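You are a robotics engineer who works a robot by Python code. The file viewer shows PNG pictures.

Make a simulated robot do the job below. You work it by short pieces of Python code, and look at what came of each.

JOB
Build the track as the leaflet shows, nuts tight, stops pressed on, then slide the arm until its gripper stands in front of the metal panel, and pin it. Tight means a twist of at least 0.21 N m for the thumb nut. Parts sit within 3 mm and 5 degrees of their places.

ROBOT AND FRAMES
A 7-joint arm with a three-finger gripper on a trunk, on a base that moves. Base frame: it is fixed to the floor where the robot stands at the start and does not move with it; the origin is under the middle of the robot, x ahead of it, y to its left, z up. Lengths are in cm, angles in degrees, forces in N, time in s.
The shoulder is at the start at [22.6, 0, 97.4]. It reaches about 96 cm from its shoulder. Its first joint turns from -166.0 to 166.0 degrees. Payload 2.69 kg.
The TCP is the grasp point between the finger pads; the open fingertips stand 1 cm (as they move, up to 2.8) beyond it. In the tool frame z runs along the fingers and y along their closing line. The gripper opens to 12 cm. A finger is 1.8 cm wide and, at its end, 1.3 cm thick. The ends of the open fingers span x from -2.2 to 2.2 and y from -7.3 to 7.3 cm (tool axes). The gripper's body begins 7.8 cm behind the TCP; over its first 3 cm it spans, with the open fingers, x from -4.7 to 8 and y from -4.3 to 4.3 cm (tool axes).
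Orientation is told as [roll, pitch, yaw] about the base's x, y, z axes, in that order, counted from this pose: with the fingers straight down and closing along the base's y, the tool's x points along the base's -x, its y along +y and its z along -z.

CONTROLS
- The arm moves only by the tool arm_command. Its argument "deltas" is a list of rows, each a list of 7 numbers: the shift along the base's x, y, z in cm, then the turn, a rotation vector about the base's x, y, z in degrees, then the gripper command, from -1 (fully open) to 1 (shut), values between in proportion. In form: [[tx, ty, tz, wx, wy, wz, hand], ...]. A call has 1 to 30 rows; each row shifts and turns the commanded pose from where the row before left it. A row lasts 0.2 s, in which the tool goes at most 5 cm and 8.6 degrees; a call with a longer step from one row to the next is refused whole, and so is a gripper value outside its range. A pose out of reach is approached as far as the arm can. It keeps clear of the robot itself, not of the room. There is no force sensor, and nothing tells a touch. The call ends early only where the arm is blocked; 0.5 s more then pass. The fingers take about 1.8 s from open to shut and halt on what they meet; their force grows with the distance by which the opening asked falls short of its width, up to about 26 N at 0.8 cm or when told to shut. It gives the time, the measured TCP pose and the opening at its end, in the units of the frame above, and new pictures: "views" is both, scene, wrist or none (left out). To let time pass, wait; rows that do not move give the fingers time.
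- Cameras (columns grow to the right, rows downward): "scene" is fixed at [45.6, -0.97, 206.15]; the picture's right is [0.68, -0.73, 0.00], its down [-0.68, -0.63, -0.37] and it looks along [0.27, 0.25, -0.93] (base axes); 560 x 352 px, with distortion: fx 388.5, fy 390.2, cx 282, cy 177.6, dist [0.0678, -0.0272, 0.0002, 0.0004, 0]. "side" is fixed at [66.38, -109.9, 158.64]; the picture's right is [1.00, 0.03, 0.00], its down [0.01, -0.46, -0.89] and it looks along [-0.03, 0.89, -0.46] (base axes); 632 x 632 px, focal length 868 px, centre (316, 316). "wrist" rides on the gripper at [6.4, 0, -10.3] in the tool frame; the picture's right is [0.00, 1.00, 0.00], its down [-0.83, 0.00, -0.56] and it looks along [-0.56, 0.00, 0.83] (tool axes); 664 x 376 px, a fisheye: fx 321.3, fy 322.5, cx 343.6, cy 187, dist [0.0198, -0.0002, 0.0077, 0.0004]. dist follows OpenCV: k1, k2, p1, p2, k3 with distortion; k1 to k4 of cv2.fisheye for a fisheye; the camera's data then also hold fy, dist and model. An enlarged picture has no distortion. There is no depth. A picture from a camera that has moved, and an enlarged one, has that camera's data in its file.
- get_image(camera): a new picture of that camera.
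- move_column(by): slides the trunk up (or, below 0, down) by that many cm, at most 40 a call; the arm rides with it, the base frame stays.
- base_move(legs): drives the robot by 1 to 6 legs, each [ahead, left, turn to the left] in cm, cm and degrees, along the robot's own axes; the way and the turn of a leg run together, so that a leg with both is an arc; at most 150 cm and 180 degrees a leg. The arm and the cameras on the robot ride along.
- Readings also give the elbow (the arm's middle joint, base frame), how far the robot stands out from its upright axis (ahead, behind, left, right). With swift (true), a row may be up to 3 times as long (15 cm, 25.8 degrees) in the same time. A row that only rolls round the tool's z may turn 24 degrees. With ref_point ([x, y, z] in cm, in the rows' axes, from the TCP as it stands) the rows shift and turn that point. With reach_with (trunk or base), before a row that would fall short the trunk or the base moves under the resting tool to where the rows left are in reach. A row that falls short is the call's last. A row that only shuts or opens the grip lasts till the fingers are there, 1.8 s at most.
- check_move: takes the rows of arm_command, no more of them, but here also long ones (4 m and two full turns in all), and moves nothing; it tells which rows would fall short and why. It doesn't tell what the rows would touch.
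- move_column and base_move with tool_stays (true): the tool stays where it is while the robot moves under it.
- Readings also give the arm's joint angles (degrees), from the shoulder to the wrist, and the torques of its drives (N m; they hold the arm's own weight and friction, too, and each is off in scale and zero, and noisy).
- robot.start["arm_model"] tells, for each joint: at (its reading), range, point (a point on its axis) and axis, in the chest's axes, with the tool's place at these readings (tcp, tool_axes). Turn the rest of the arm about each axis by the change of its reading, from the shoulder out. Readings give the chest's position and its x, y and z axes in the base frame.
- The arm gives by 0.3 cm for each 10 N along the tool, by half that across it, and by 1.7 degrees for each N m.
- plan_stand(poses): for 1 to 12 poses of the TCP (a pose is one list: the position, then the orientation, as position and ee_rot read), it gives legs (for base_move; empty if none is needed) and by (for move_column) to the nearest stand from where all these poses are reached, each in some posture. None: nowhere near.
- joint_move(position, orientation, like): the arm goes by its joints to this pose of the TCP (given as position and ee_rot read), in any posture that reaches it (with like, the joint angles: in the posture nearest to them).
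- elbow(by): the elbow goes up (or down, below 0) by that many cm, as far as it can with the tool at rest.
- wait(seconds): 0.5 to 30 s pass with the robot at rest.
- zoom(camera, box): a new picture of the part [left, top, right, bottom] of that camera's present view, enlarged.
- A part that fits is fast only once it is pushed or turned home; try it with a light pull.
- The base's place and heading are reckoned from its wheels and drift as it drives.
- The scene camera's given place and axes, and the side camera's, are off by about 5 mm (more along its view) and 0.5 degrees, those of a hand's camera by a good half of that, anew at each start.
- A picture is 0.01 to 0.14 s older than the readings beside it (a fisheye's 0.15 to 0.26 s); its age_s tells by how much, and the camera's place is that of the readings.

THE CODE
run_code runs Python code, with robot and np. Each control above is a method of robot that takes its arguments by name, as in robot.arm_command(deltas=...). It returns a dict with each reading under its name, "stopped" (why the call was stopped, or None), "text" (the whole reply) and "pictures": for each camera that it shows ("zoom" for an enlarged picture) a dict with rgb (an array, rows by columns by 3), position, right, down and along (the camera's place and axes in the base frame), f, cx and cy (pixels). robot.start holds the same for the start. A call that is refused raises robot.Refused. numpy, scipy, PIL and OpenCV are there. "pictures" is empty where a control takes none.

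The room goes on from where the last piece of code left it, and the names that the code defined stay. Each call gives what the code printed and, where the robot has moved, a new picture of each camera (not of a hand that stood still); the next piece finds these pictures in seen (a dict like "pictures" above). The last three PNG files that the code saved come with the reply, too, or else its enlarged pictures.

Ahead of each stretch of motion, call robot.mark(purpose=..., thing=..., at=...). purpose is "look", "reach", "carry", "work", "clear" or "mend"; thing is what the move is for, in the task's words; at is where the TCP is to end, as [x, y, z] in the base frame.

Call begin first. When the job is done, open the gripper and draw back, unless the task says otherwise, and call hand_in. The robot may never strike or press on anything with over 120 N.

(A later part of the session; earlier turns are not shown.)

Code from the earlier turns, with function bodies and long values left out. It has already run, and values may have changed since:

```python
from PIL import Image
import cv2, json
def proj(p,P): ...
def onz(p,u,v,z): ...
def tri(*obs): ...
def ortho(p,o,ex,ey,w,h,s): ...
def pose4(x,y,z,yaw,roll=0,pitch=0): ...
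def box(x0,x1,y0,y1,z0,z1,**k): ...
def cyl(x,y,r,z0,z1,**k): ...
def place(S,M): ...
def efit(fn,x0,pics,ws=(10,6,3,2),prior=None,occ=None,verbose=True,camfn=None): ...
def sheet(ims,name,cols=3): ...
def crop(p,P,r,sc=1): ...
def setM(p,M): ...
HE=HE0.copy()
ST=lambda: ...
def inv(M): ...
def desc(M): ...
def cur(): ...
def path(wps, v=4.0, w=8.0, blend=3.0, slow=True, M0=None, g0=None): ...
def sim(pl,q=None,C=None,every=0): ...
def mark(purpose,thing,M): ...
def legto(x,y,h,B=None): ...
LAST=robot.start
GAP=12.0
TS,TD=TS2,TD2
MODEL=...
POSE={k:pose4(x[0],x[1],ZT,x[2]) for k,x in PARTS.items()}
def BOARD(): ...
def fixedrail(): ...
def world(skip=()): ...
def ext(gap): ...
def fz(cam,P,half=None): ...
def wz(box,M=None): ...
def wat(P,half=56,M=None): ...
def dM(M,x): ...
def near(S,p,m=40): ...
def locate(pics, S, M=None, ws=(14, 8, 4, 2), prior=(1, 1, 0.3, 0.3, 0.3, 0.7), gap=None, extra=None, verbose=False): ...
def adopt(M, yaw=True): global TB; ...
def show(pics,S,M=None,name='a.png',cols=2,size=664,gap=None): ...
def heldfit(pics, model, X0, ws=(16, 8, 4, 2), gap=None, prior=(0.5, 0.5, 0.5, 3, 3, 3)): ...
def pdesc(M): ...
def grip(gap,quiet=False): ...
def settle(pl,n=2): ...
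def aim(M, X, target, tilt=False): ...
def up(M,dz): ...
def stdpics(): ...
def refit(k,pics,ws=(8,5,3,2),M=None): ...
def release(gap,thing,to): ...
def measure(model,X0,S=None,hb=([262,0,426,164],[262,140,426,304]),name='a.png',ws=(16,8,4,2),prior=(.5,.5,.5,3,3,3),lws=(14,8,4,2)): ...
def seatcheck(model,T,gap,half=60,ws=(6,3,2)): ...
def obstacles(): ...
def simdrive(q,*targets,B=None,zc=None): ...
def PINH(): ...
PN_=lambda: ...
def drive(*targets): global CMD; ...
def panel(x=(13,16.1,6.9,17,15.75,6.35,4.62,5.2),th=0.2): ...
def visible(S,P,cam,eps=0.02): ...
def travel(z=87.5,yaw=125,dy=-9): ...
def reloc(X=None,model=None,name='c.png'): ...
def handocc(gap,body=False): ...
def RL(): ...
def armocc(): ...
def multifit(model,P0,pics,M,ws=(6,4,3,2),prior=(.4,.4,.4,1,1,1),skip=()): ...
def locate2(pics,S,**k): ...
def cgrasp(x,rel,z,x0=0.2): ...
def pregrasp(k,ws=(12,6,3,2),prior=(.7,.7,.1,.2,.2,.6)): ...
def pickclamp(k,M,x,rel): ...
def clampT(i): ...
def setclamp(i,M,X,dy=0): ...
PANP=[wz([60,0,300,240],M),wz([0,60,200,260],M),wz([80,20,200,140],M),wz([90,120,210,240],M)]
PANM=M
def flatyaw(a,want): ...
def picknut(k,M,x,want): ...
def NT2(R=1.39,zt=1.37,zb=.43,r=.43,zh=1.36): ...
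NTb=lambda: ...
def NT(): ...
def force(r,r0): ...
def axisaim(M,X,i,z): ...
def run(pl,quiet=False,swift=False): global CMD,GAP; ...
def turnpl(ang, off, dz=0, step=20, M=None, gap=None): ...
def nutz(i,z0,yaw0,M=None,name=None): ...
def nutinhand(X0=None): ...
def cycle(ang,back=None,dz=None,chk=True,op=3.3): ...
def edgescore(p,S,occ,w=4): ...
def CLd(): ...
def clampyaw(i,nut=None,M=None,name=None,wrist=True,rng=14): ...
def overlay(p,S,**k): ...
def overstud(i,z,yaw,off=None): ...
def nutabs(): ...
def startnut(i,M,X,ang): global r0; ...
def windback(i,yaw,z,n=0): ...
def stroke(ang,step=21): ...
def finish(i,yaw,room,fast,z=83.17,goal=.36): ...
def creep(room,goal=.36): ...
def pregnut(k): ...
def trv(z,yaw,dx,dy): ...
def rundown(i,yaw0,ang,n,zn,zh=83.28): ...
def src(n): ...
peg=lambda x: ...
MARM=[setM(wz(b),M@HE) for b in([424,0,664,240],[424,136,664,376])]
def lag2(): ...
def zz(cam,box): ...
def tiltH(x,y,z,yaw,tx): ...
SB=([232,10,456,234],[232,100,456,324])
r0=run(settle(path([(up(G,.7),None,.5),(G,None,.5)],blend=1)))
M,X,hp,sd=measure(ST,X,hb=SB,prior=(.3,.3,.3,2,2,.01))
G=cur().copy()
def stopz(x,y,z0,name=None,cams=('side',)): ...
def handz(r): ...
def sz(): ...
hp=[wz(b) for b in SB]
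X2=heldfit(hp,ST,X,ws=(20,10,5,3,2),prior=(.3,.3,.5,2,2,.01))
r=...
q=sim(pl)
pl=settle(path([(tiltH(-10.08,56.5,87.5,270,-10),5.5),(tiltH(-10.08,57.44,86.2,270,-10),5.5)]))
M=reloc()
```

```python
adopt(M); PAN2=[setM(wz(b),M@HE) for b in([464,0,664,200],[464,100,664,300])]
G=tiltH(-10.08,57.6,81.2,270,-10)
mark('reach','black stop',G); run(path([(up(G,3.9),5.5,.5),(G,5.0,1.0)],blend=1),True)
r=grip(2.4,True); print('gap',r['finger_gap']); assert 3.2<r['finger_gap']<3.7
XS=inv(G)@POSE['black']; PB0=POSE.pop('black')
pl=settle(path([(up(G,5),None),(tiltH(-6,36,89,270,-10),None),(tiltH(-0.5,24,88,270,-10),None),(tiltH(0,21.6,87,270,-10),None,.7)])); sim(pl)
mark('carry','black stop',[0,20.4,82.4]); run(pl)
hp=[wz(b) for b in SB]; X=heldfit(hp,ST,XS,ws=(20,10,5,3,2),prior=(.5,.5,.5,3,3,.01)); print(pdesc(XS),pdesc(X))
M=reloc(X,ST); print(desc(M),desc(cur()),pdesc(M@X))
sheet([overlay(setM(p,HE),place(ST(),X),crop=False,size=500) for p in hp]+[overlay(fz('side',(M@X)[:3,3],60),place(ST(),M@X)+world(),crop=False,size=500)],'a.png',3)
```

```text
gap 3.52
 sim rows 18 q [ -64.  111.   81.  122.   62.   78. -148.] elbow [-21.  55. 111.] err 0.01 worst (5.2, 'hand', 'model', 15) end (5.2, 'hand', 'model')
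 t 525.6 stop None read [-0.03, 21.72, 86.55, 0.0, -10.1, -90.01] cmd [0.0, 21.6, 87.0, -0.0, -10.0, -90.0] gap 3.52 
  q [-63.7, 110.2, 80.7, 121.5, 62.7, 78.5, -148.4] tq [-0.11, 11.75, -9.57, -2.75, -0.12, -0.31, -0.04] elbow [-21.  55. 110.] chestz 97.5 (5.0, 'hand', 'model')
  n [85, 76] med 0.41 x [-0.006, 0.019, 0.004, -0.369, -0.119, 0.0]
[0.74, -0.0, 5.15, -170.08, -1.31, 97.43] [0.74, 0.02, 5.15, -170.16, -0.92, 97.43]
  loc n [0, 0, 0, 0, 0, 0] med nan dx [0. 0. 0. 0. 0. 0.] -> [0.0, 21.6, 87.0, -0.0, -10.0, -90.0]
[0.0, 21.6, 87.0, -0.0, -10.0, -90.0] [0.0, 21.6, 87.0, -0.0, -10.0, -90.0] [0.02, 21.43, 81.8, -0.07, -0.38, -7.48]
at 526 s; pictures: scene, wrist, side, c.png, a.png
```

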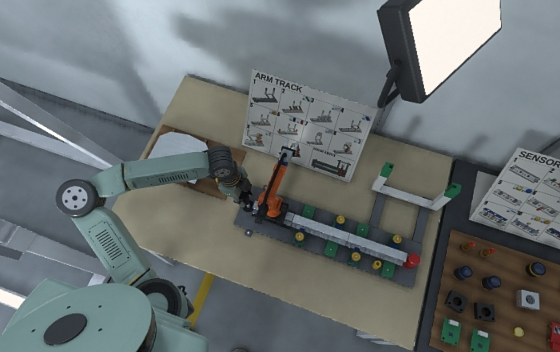

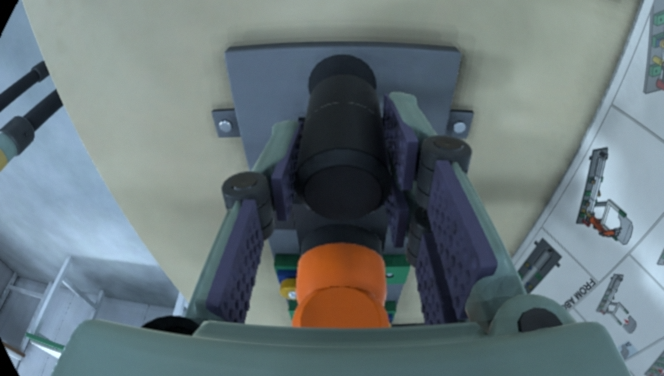

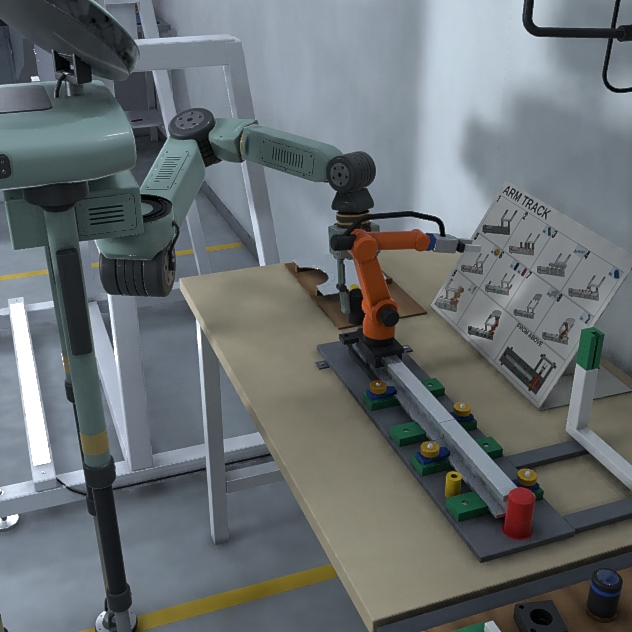

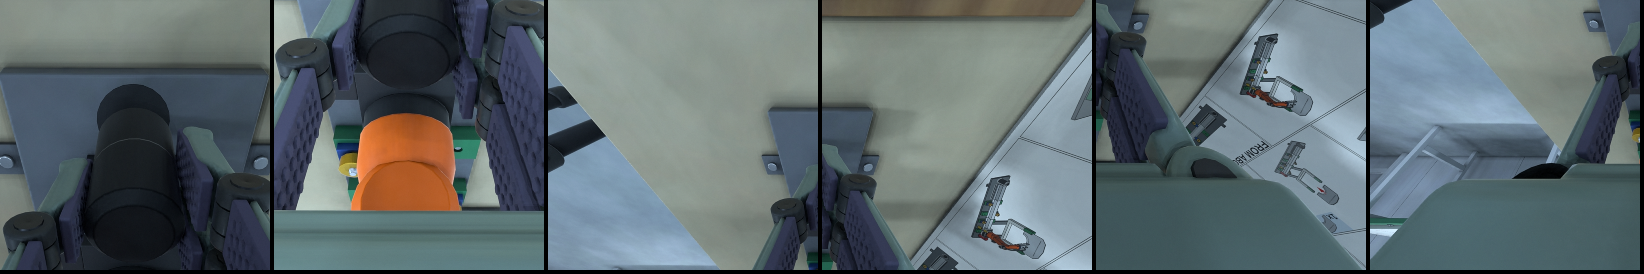

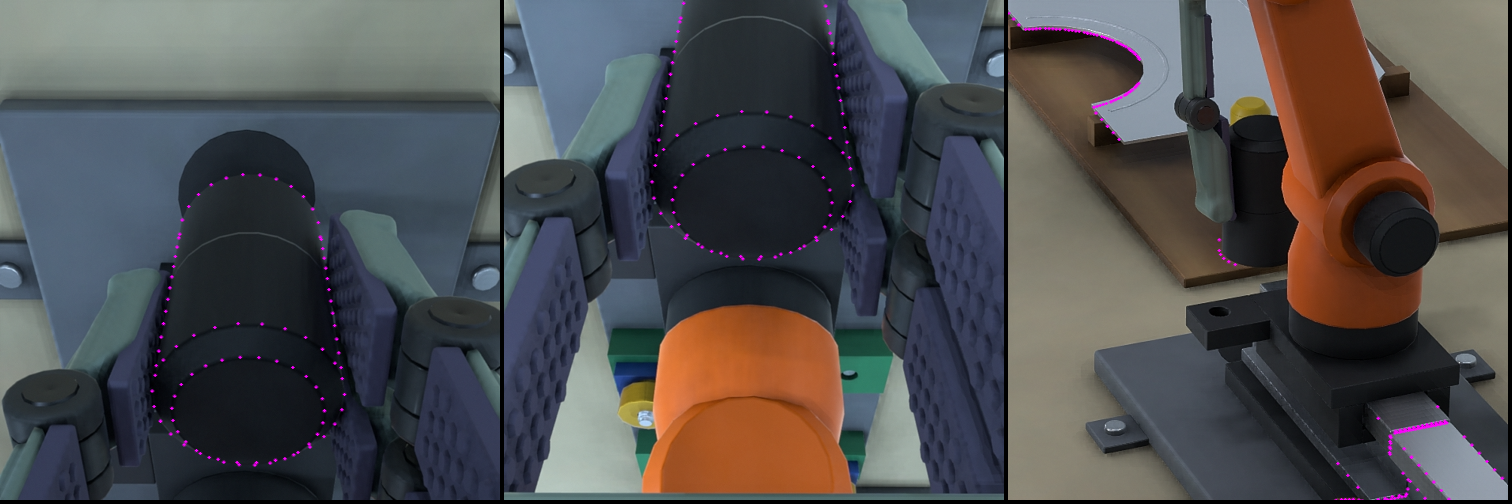

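```python
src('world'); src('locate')
PLE=lambda v:[box(v[0],v[1],10,v[2],76,77.2),cyl(v[3],v[4],.55,76.3,v[7]),cyl(v[5],v[6],.55,76.3,v[7])]
p=MARM[0]; print(onz(p,261,189,77.2) if onz.__code__.co_argcount==4 else onz(p,(261,189),77.2), onz(p,310,281,76.7) if onz.__code__.co_argcount==4 else onz(p,(310,281),76.7))
for s in BOARD(): print({k:(np.round(v,2).tolist() if k in('z',) else None) for k,v in s.items() if k=='z'}, np.round(np.array(s['poly']).min(0),2), np.round(np.array(s['poly']).max(0),2), np.round(s['M'][:3,3],2))
```

```text
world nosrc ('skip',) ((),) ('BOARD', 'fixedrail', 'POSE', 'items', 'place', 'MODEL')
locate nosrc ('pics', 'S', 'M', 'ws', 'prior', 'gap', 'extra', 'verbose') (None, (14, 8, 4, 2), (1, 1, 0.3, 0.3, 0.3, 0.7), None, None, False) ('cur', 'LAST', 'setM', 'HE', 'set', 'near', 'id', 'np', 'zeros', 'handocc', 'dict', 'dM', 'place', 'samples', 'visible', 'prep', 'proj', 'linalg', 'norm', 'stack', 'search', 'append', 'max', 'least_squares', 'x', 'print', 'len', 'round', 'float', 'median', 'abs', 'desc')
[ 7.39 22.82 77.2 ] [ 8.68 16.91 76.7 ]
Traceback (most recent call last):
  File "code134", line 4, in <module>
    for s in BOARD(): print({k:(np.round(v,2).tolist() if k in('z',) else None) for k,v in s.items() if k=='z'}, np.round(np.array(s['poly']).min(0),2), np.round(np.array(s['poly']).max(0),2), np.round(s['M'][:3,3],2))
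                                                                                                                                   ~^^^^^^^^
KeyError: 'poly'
at 526 s; pictures: none, as the robot has not moved
```

```python
scn=[fz('scene',[-6,20,77],25),fz('side',[-7,19,77],35),fz('side',[8,17,77],30),MARM[0]]
PLE=lambda v:[box(v[0],v[1],12,v[2],76,77.2),cyl(v[3],v[4],v[7],76.4,v[8],e='t'),cyl(v[5],v[6],v[7],76.4,v[8],e='t')]
occ=[dict(s,occ=1) for s in [box(-3.3,3.3,6,16,77,84),cyl(0,11.1,3,83,104),box(-20,20,-30,12.05,70,77.3)]]
v=efit(PLE,[-7.4,7.4,22.82,-8.7,16.9,8.7,16.9,.5,76.7],scn,ws=(16,8,4,2),occ=occ,prior=[.3,.3,.3,.3,.3,.3,.3,.1,.2])
sheet([overlay(p,PLE(v),crop=False,size=420,occ=occ) for p in scn],'a.png',4)
```

```text
n [51, 56, 10, 81] med 0.39 x [-7.327, 7.385, 22.885, -8.688, 17.02, 8.679, 16.909, 0.467, 76.686]
at 526 s; pictures: a.png
```

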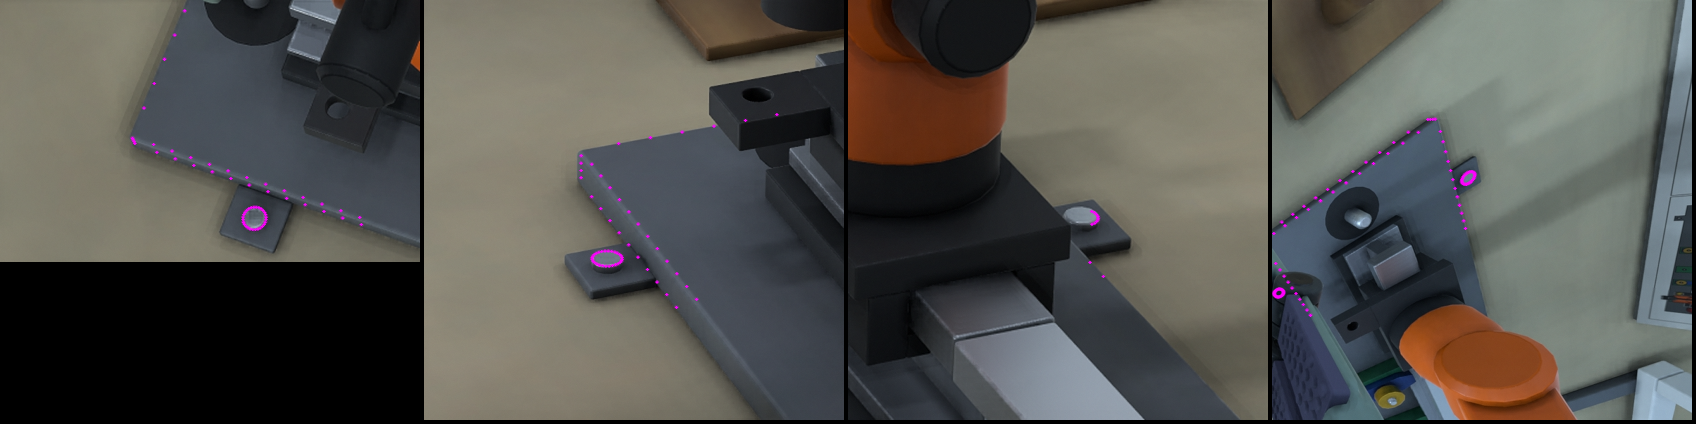

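```python
LM=lambda: PLE([-7.36,7.38,22.88,-8.69,16.95,8.68,16.93,.47,76.69])+[cyl(0,20.22,2.19,77.2,77.22,e='t')]
def locB(X,name='c.png',ws=(20,12,6,3,2)):
    pics=[wz([270,0,416,146]),wz([180,10,330,160]),wz([370,10,520,160])]
    ex=(place(ST(),X) if X is not None else None)
    M,pics,S=locate(pics,LM()+[dict(box(-20,20,-30,12.05,70,77.3),occ=1)],ws=ws,prior=(1,1,.3,.15,.15,.5),extra=ex)
    occ=place(handocc(LAST['finger_gap'])+(ex or []),M); sheet([overlay(p,S,crop=False,size=540,occ=occ) for p in pics],name,3); return M
M=locB(X); print(pdesc(M@X))
sd=fz('side',[0,21.4,84],45); P,occ=multifit(ST,M@X,[sd],M,prior=(.3,.02,.3,.1,.1,.01))
```

```text
loc n [34, 59, 52] med 0.67 dx [ 0.07 -0.13  0.02 -0.    0.04  0.06] -> [0.07, 21.47, 87.02, -0.04, -10.0, -89.93]
[0.09, 21.3, 81.81, -0.08, -0.34, -7.42]
  n [6] med 0.01 x [0.002, 0.0, 0.085, 0.001, 0.0, 0.0]
   -> [0.09, 21.3, 81.9, -0.08, -0.34, -7.42]
at 526 s; pictures: c.png
```

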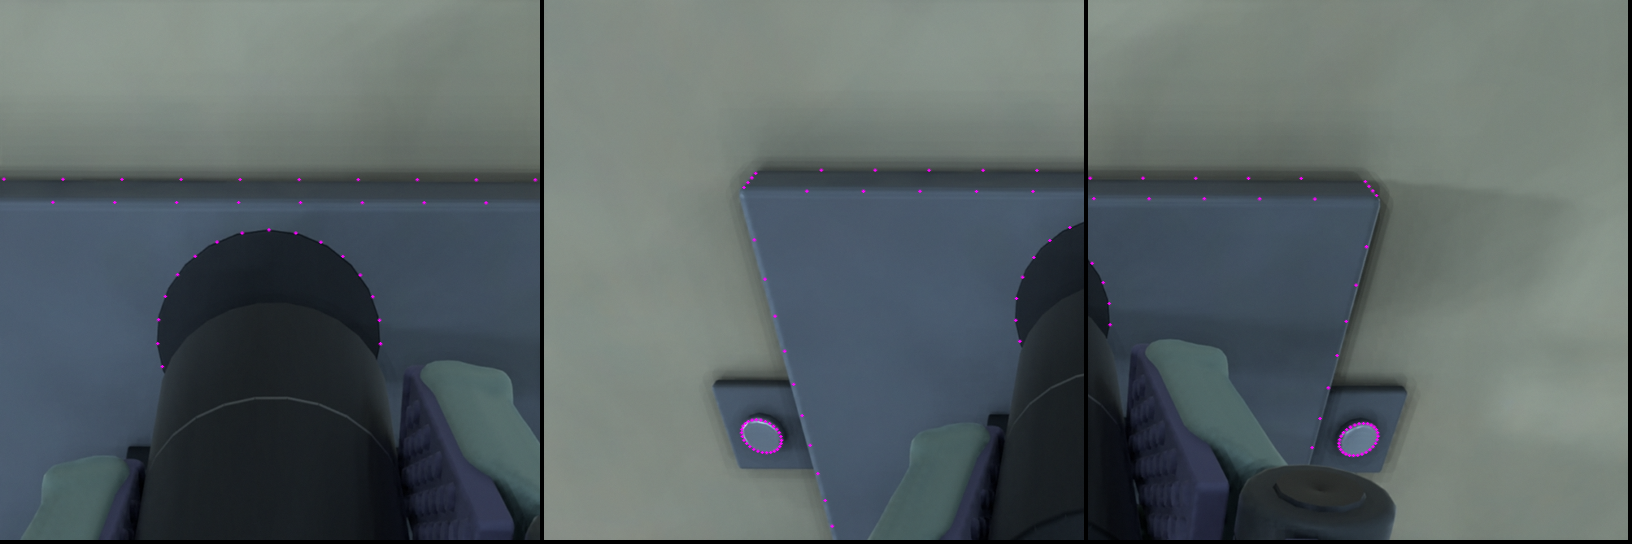

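```python
adopt(M); G=cur().copy(); G[:3,3]+=np.array([0,20.22,80.0])-(M@X)[:3,3]
mark('carry','black stop',up(G,-2.8)); pl=settle(path([(up(G,.7),None,.5),(G,None,.5)],blend=1)); sim(pl); r0=run(pl)
hp=[wz(b) for b in SB]; X=heldfit(hp,ST,X,ws=(8,5,3,2),prior=(.2,.2,.2,1,1,.01)); M=locB(X,ws=(14,8,4,2)); print(pdesc(X),pdesc(M@X))
```

```text
sim rows 8 q [ -62.  110.   82.  122.   64.   77. -150.] elbow [-20.  54. 110.] err 0.0 worst (4.0, 'hand', 'model', 3) end (4.0, 'hand', 'model')
 t 527.3 stop None read [0.14, 20.34, 84.75, 0.0, -10.1, -89.95] cmd [-0.02, 20.39, 85.2, -0.0, -10.0, -89.94] gap 3.52 
  q [-62.0, 109.7, 83.2, 122.6, 64.7, 76.2, -150.3] tq [0.41, 12.33, -9.55, -2.39, -0.08, -0.31, -0.01] elbow [-20.  54. 110.] chestz 97.5 (3.7, 'hand', 'model')
  n [82, 74] med 0.47 x [0.006, 0.004, -0.011, 0.008, -0.011, -0.0]
  loc n [32, 59, 54] med 0.7 dx [-0.02  0.    0.07 -0.02  0.05 -0.05] -> [-0.04, 20.39, 85.27, -0.06, -10.02, -89.98]
[0.74, 0.02, 5.14, -170.17, -0.93, 97.43] [-0.02, 20.23, 80.08, -0.11, -0.32, -7.47]
at 527 s; pictures: scene, wrist, side, c.png
```

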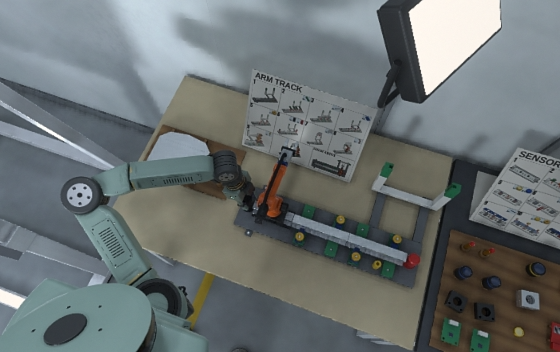

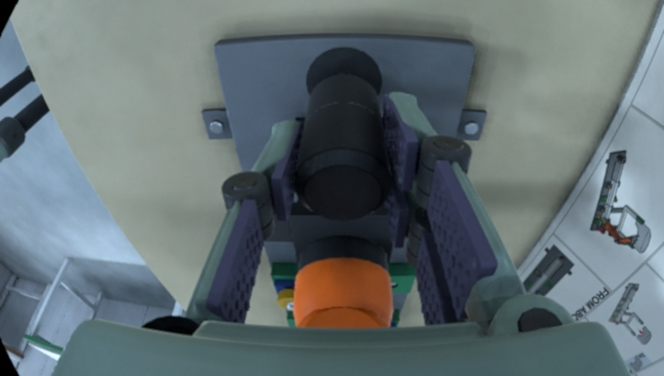

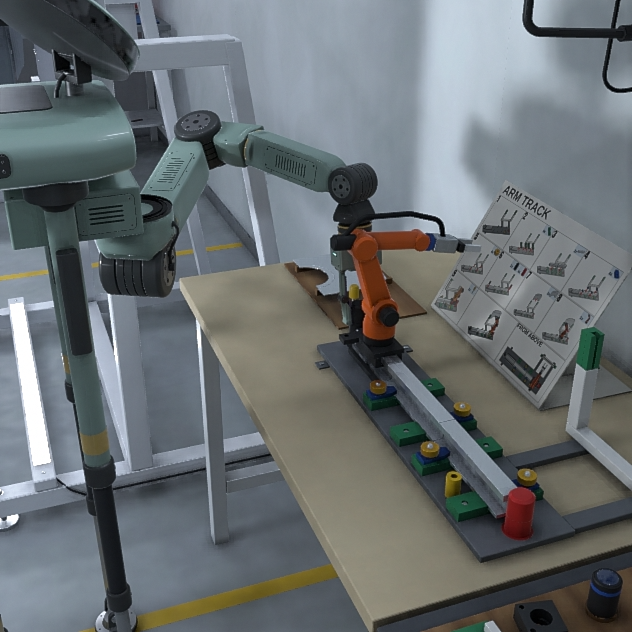

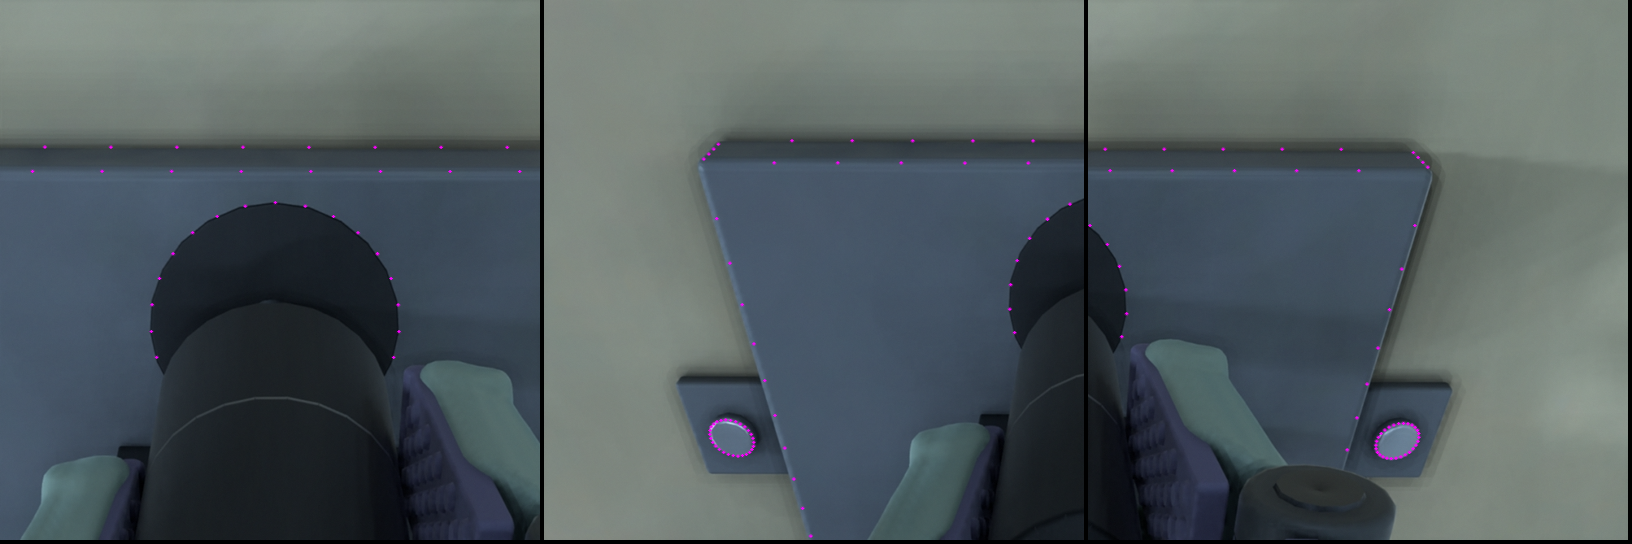

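```python
adopt(M,yaw=False); G=cur().copy(); G[:3,3]+=np.array([-0.01,20.22,77.22])-(M@X)[:3,3]
mark('work','black stop',G)
def bz():
    global X
    hp=[wz(b) for b in SB]; X=heldfit(hp,ST,X,ws=(8,5,3,2),prior=(.2,.2,.2,1,1,.01)); M=locB(X,ws=(20,12,6,3,2)); return pdesc(M@X)[:5]
r=run(settle(path([(up(G,.6),None,.25)],blend=.3),1),True); F=force(r,r0); print(.6,F,handz(r),bz()); assert F[2]<4
r=run(settle(path([(up(G,-.9),None,.2)],blend=.3),2),True); F=force(r,r0); print(-.9,F,handz(r),bz())
```

```text
n [86, 78] med 0.42 x [0.002, -0.003, -0.004, 0.034, -0.008, -0.0]
  loc n [27, 56, 38] med 0.57 dx [-0.05 -0.01  0.1  -0.03  0.02 -0.  ] -> [-0.08, 20.37, 83.11, -0.03, -10.03, -89.94]
0.6 [-0.1 -0.   1.4] 82.62 [-0.06, 20.21, 77.92, -0.13, -0.32]
  n [86, 78] med 0.38 x [-0.02, -0.006, -0.086, 0.1, -0.056, -0.0]
  loc n [15, 13, 11] med 0.33 dx [-0.05  0.09  0.03  0.    0.    0.12] -> [-0.08, 20.47, 81.54, -0.0, -10.0, -89.82]
-0.9 [-2.   2.5 23.9] 81.94 [-0.06, 20.31, 76.44, -0.16, -0.24]
at 532 s; pictures: scene, wrist, side, c.png
```

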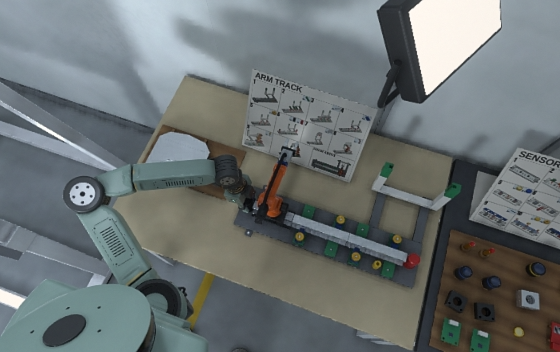

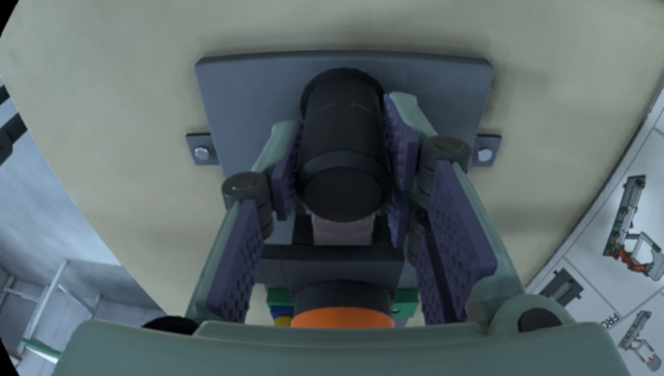

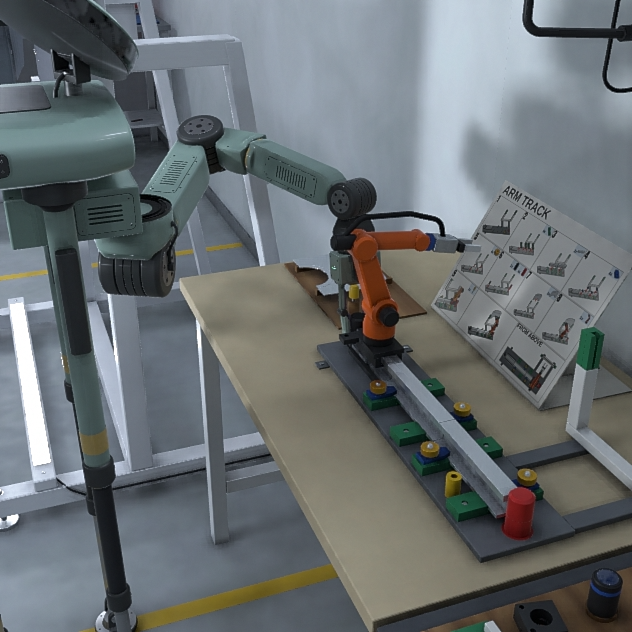

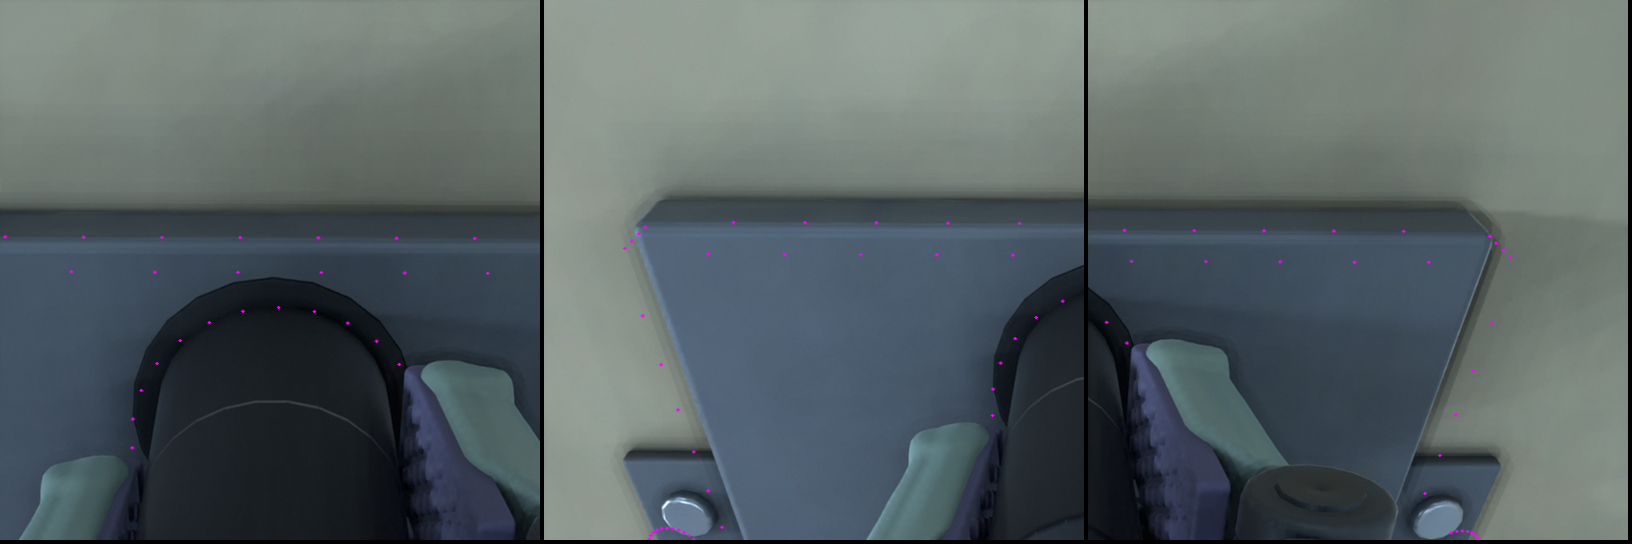

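```python
def locB(X,M0=None,name='c.png',ws=(20,12,6,3,2)):
    pics=[wz([270,0,416,146]),wz([180,30,330,180]),wz([370,30,520,180])]
    ex=(place(ST(),X) if X is not None else None)
    M,pics,S=locate(pics,LM()+[dict(box(-20,20,-30,12.05,70,77.3),occ=1)],M=M0,ws=ws,prior=(1,1,.3,.15,.15,.5),extra=ex)
    occ=place(handocc(LAST['finger_gap'])+(ex or []),M); sheet([overlay(p,S,crop=False,size=540,occ=occ) for p in pics],name,3); return M
Ms=locB(X,up(G,-.08)); print('seat',pdesc(Ms@X))
assert (Ms@X)[2,3]<77.33
for dz in(-.2,-.08):
    r=run(settle(path([(up(G,dz),None,.2)]),2),True); F=force(r,r0); Mm=locB(X,Ms,ws=(12,6,3,2)); print(dz,F,handz(r),pdesc(Mm@X)[:3])
    if F[2]<-2.5: break
```

```text
loc n [23, 55, 32] med 0.48 dx [-0.02  0.02  0.06 -0.03 -0.    0.15] -> [-0.04, 20.4, 82.39, 0.0, -10.03, -89.79]
seat [-0.03, 20.24, 77.29, -0.19, -0.25, -7.29]
  loc n [23, 54, 32] med 0.47 dx [-0.01  0.    0.   -0.02 -0.01  0.03] -> [-0.06, 20.4, 82.39, 0.02, -10.05, -89.76]
-0.2 [-0.5  0.9  6.9] 81.94 [-0.04, 20.24, 77.29]
  loc n [23, 55, 32] med 0.47 dx [-0.01  0.    0.   -0.02 -0.01  0.04] -> [-0.06, 20.41, 82.39, 0.01, -10.05, -89.75]
-0.08 [-0.1  0.4  5.5] 81.94 [-0.04, 20.24, 77.29]
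at 535 s; pictures: scene, wrist, side, c.png
```

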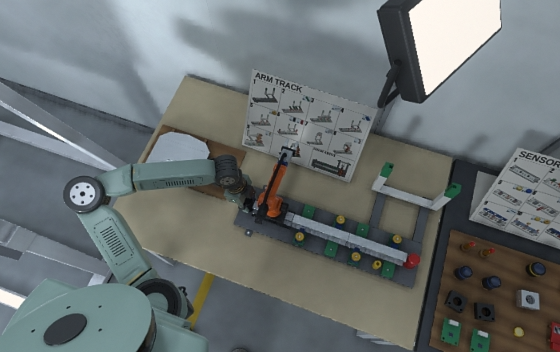

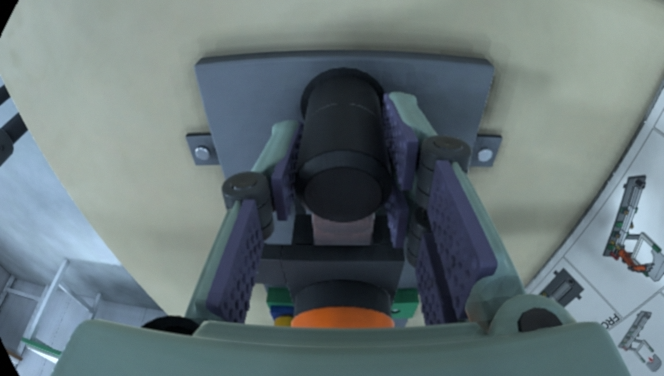

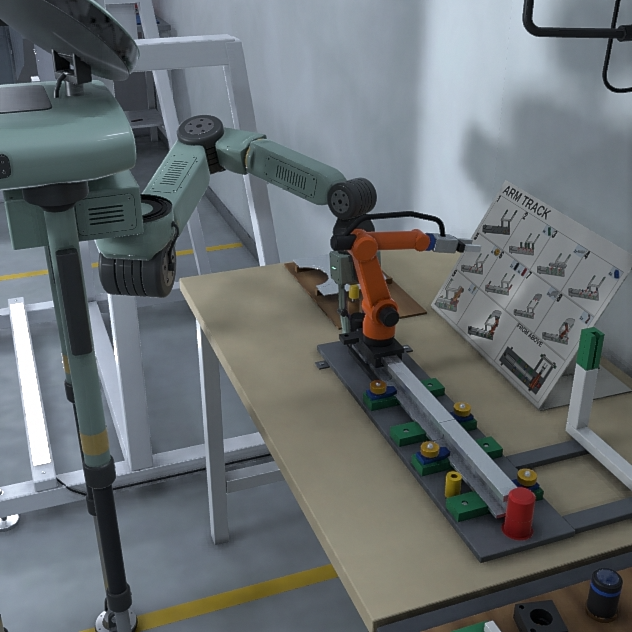

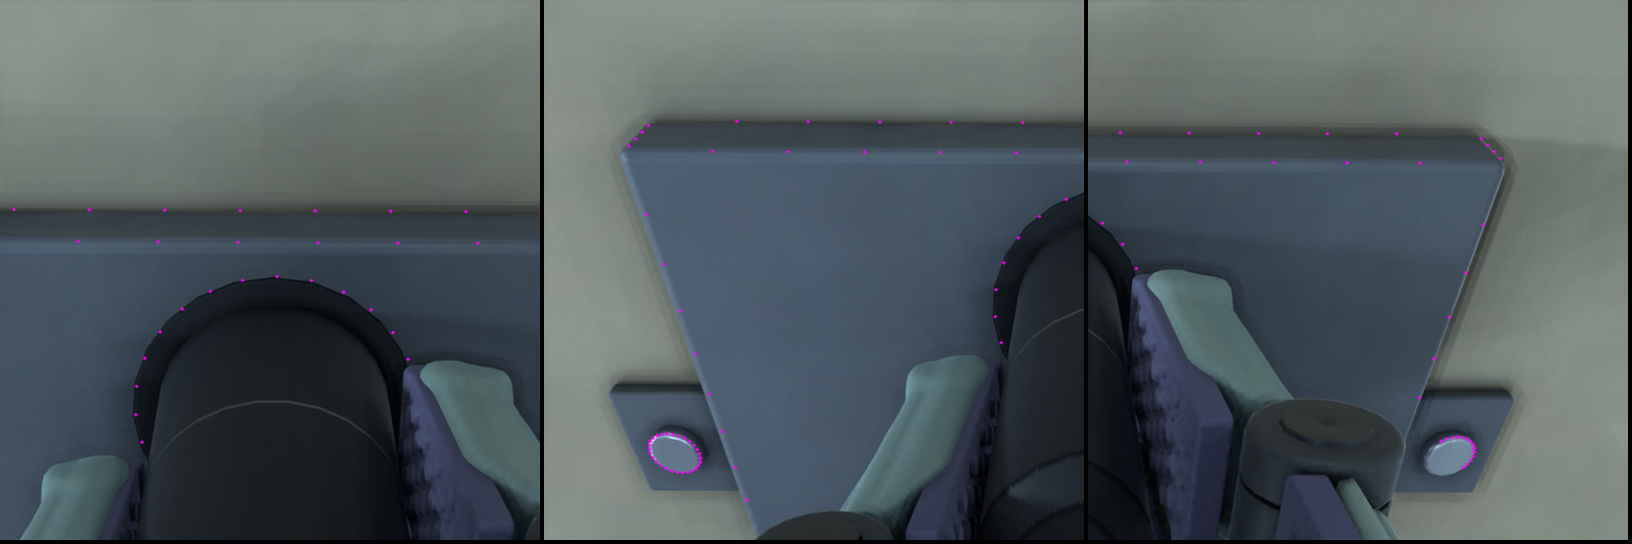

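```python
for dz in(.05,.13,.2):
    r=run(settle(path([(up(G,dz),None,.2)]),2),True); F=force(r,r0); Mm=locB(X,Ms,ws=(12,6,3,2)); print(dz,F,handz(r),pdesc(Mm@X)[:3],r['joint torques'])
    if F[2]<-1.5 or (Mm@X)[2,3]>77.34: break
print(r0['joint torques'])
```

```text
loc n [23, 55, 33] med 0.44 dx [-0.01  0.   -0.   -0.02 -0.    0.04] -> [-0.06, 20.4, 82.39, 0.01, -10.05, -89.75]
0.05 [ 0.3 -0.3  1.1] 81.94 [-0.04, 20.24, 77.29] [0.4, 12.45, -9.05, -2.05, -0.07, -0.18, 0.06]
  loc n [23, 56, 32] med 0.43 dx [-0.01  0.   -0.   -0.01 -0.    0.06] -> [-0.06, 20.41, 82.39, 0.01, -10.04, -89.73]
0.13 [-0.6  2.3 -1.4] 81.94 [-0.04, 20.24, 77.29] [0.95, 12.24, -10.61, -2.14, -0.24, -0.97, 0.05]
  loc n [23, 56, 33] med 0.46 dx [-0.01  0.01 -0.   -0.01 -0.    0.06] -> [-0.06, 20.41, 82.39, 0.0, -10.04, -89.73]
0.2 [-0.5  2.7 -3.8] 81.94 [-0.04, 20.24, 77.29] [1.4, 12.68, -11.48, -2.48, -0.32, -1.07, 0.03]
[0.41, 12.33, -9.55, -2.39, -0.08, -0.31, -0.01]
at 537 s; pictures: scene, wrist, side, c.png
```

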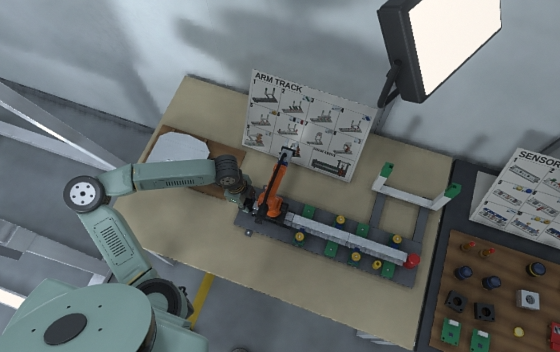

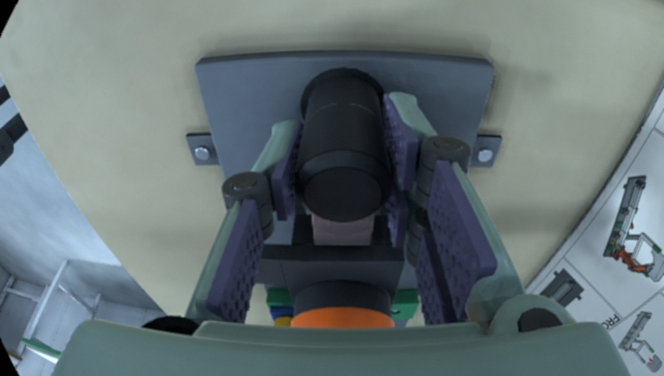

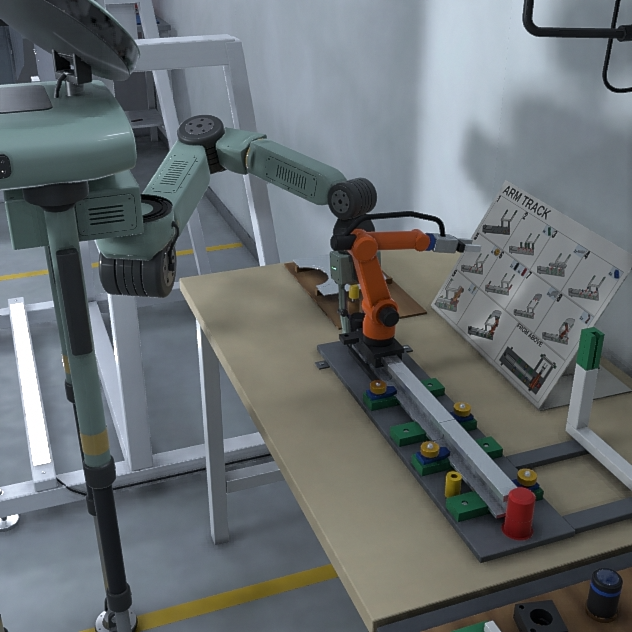

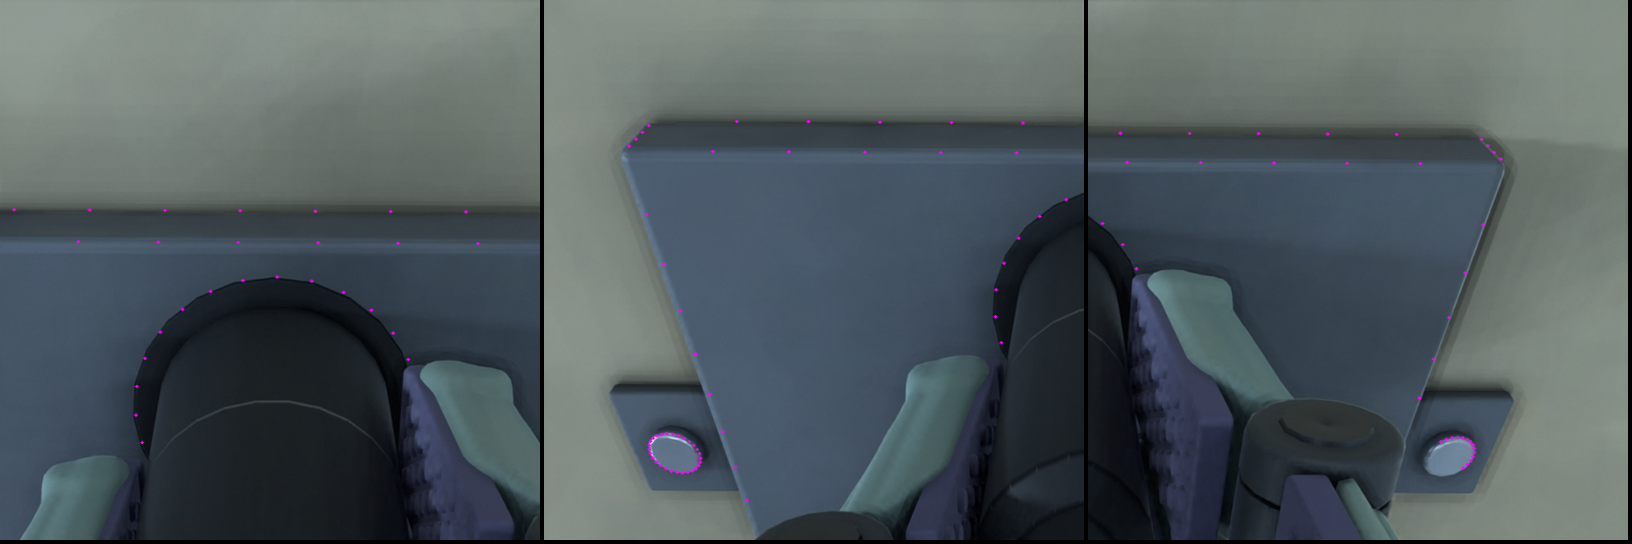

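```python
POSE['black']=pose4(-.02,20.22,77.2,0)
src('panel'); print(type(PANP),len(PANP),np.shape(PANM), desc(PANM) if np.shape(PANM)==(4,4) else '', pdesc(POSE['panel']))
print([ (p['rgb'].shape, np.round(p['position'],1)) for p in PANP]); print(robot.start['finger_gap'])
sheet([overlay(p,place(MODEL['panel'](),POSE['panel']) if callable(MODEL['panel']) else place(MODEL['panel'],POSE['panel']),crop=False,size=420) for p in list(PANP)+PAN2],'a.png',4)
```

```text
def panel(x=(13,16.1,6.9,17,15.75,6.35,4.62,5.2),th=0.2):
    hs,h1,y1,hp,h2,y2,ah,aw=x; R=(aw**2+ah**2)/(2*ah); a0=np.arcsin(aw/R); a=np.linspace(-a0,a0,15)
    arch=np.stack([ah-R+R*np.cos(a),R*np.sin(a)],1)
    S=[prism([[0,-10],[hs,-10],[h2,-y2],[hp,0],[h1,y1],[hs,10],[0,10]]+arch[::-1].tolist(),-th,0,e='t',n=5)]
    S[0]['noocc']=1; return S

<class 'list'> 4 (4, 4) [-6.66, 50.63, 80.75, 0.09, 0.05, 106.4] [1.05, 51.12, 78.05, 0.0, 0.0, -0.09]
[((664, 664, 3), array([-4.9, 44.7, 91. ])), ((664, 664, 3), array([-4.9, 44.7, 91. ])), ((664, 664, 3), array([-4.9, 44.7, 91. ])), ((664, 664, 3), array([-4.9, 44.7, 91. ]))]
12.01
at 537 s; pictures: a.png
```

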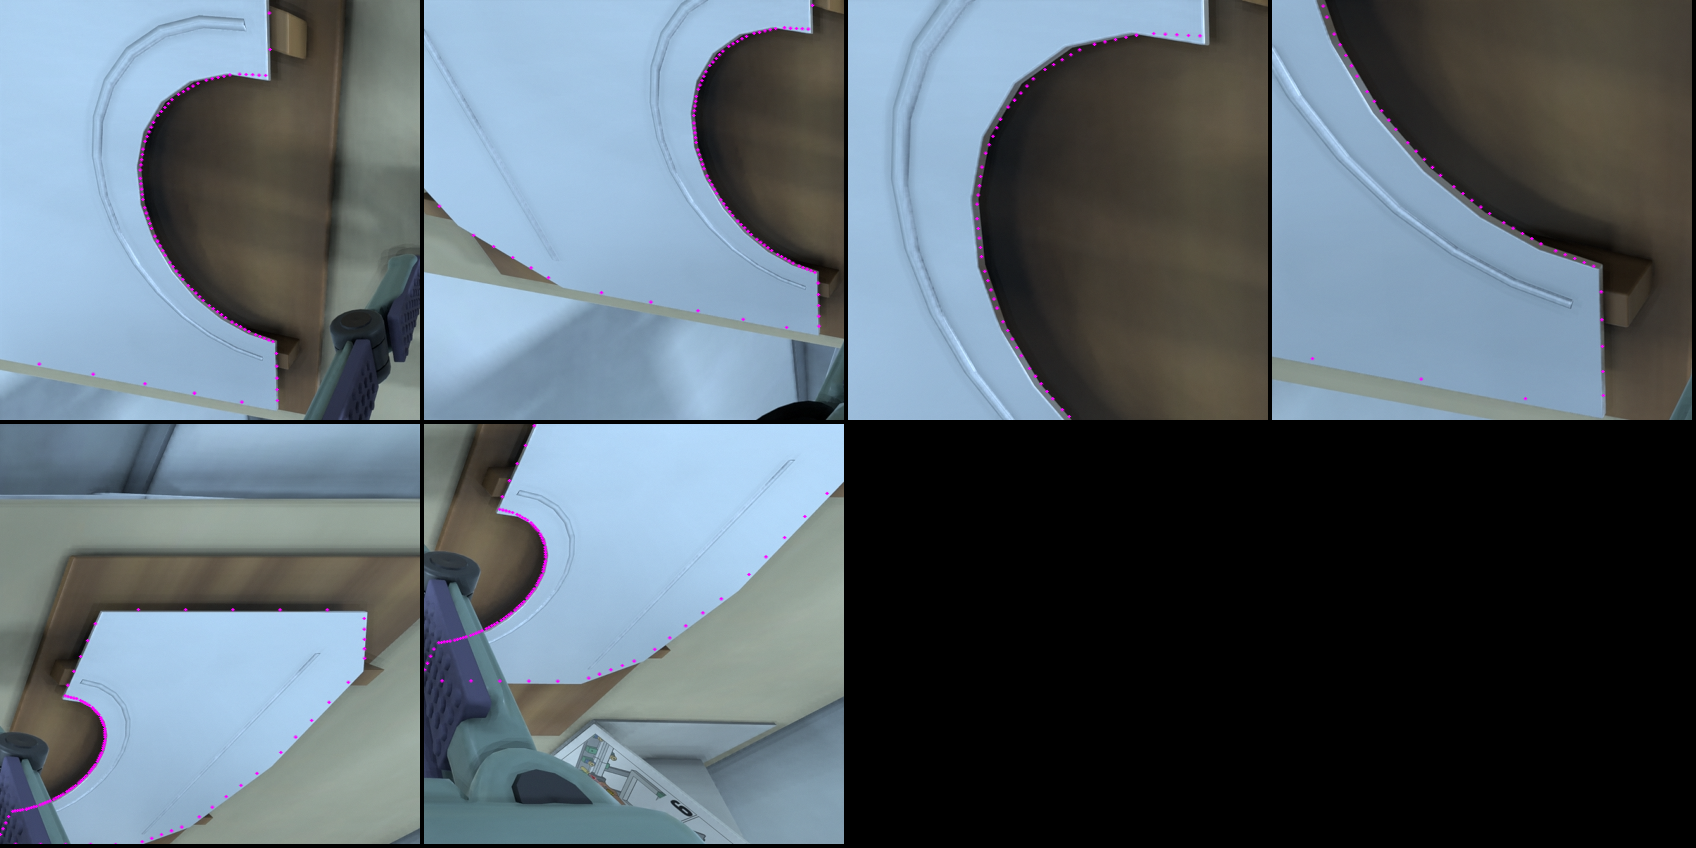

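```python
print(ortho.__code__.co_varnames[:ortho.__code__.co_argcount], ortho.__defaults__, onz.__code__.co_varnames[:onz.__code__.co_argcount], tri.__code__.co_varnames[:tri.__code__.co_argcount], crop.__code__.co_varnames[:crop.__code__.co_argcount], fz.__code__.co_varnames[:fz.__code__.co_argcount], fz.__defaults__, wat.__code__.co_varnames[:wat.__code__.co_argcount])
print(TS['rgb'].shape, TS['f'], TD['rgb'].shape, TD['f'], list(TS.keys()))
def orth(p,x0,x1,y0,y1,z,res=40):
    xs=np.arange(x1,x0,-1/res); ys=np.arange(y1,y0,-1/res); Xg,Yg=np.meshgrid(xs,ys,indexing='ij'); P=np.stack([Xg.ravel(),Yg.ravel(),np.full(Xg.size,z)],1); uv=proj(p,P)
    return cv2.remap(p['rgb'],uv[:,0].reshape(Xg.shape).astype(np.float32),uv[:,1].reshape(Xg.shape).astype(np.float32),cv2.INTER_CUBIC)
import cv2
a=orth(TS,-1,20,39.5,62.5,78.05); b=orth(TD,-1,20,39.5,62.5,78.05)
Image.fromarray(np.concatenate([a,b],1)).save('a.png')
```

```text
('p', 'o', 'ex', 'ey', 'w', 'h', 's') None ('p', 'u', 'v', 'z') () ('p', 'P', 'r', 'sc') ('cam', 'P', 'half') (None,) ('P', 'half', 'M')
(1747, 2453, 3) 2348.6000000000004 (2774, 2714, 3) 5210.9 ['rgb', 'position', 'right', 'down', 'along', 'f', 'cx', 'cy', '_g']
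at 537 s; pictures: a.png
```

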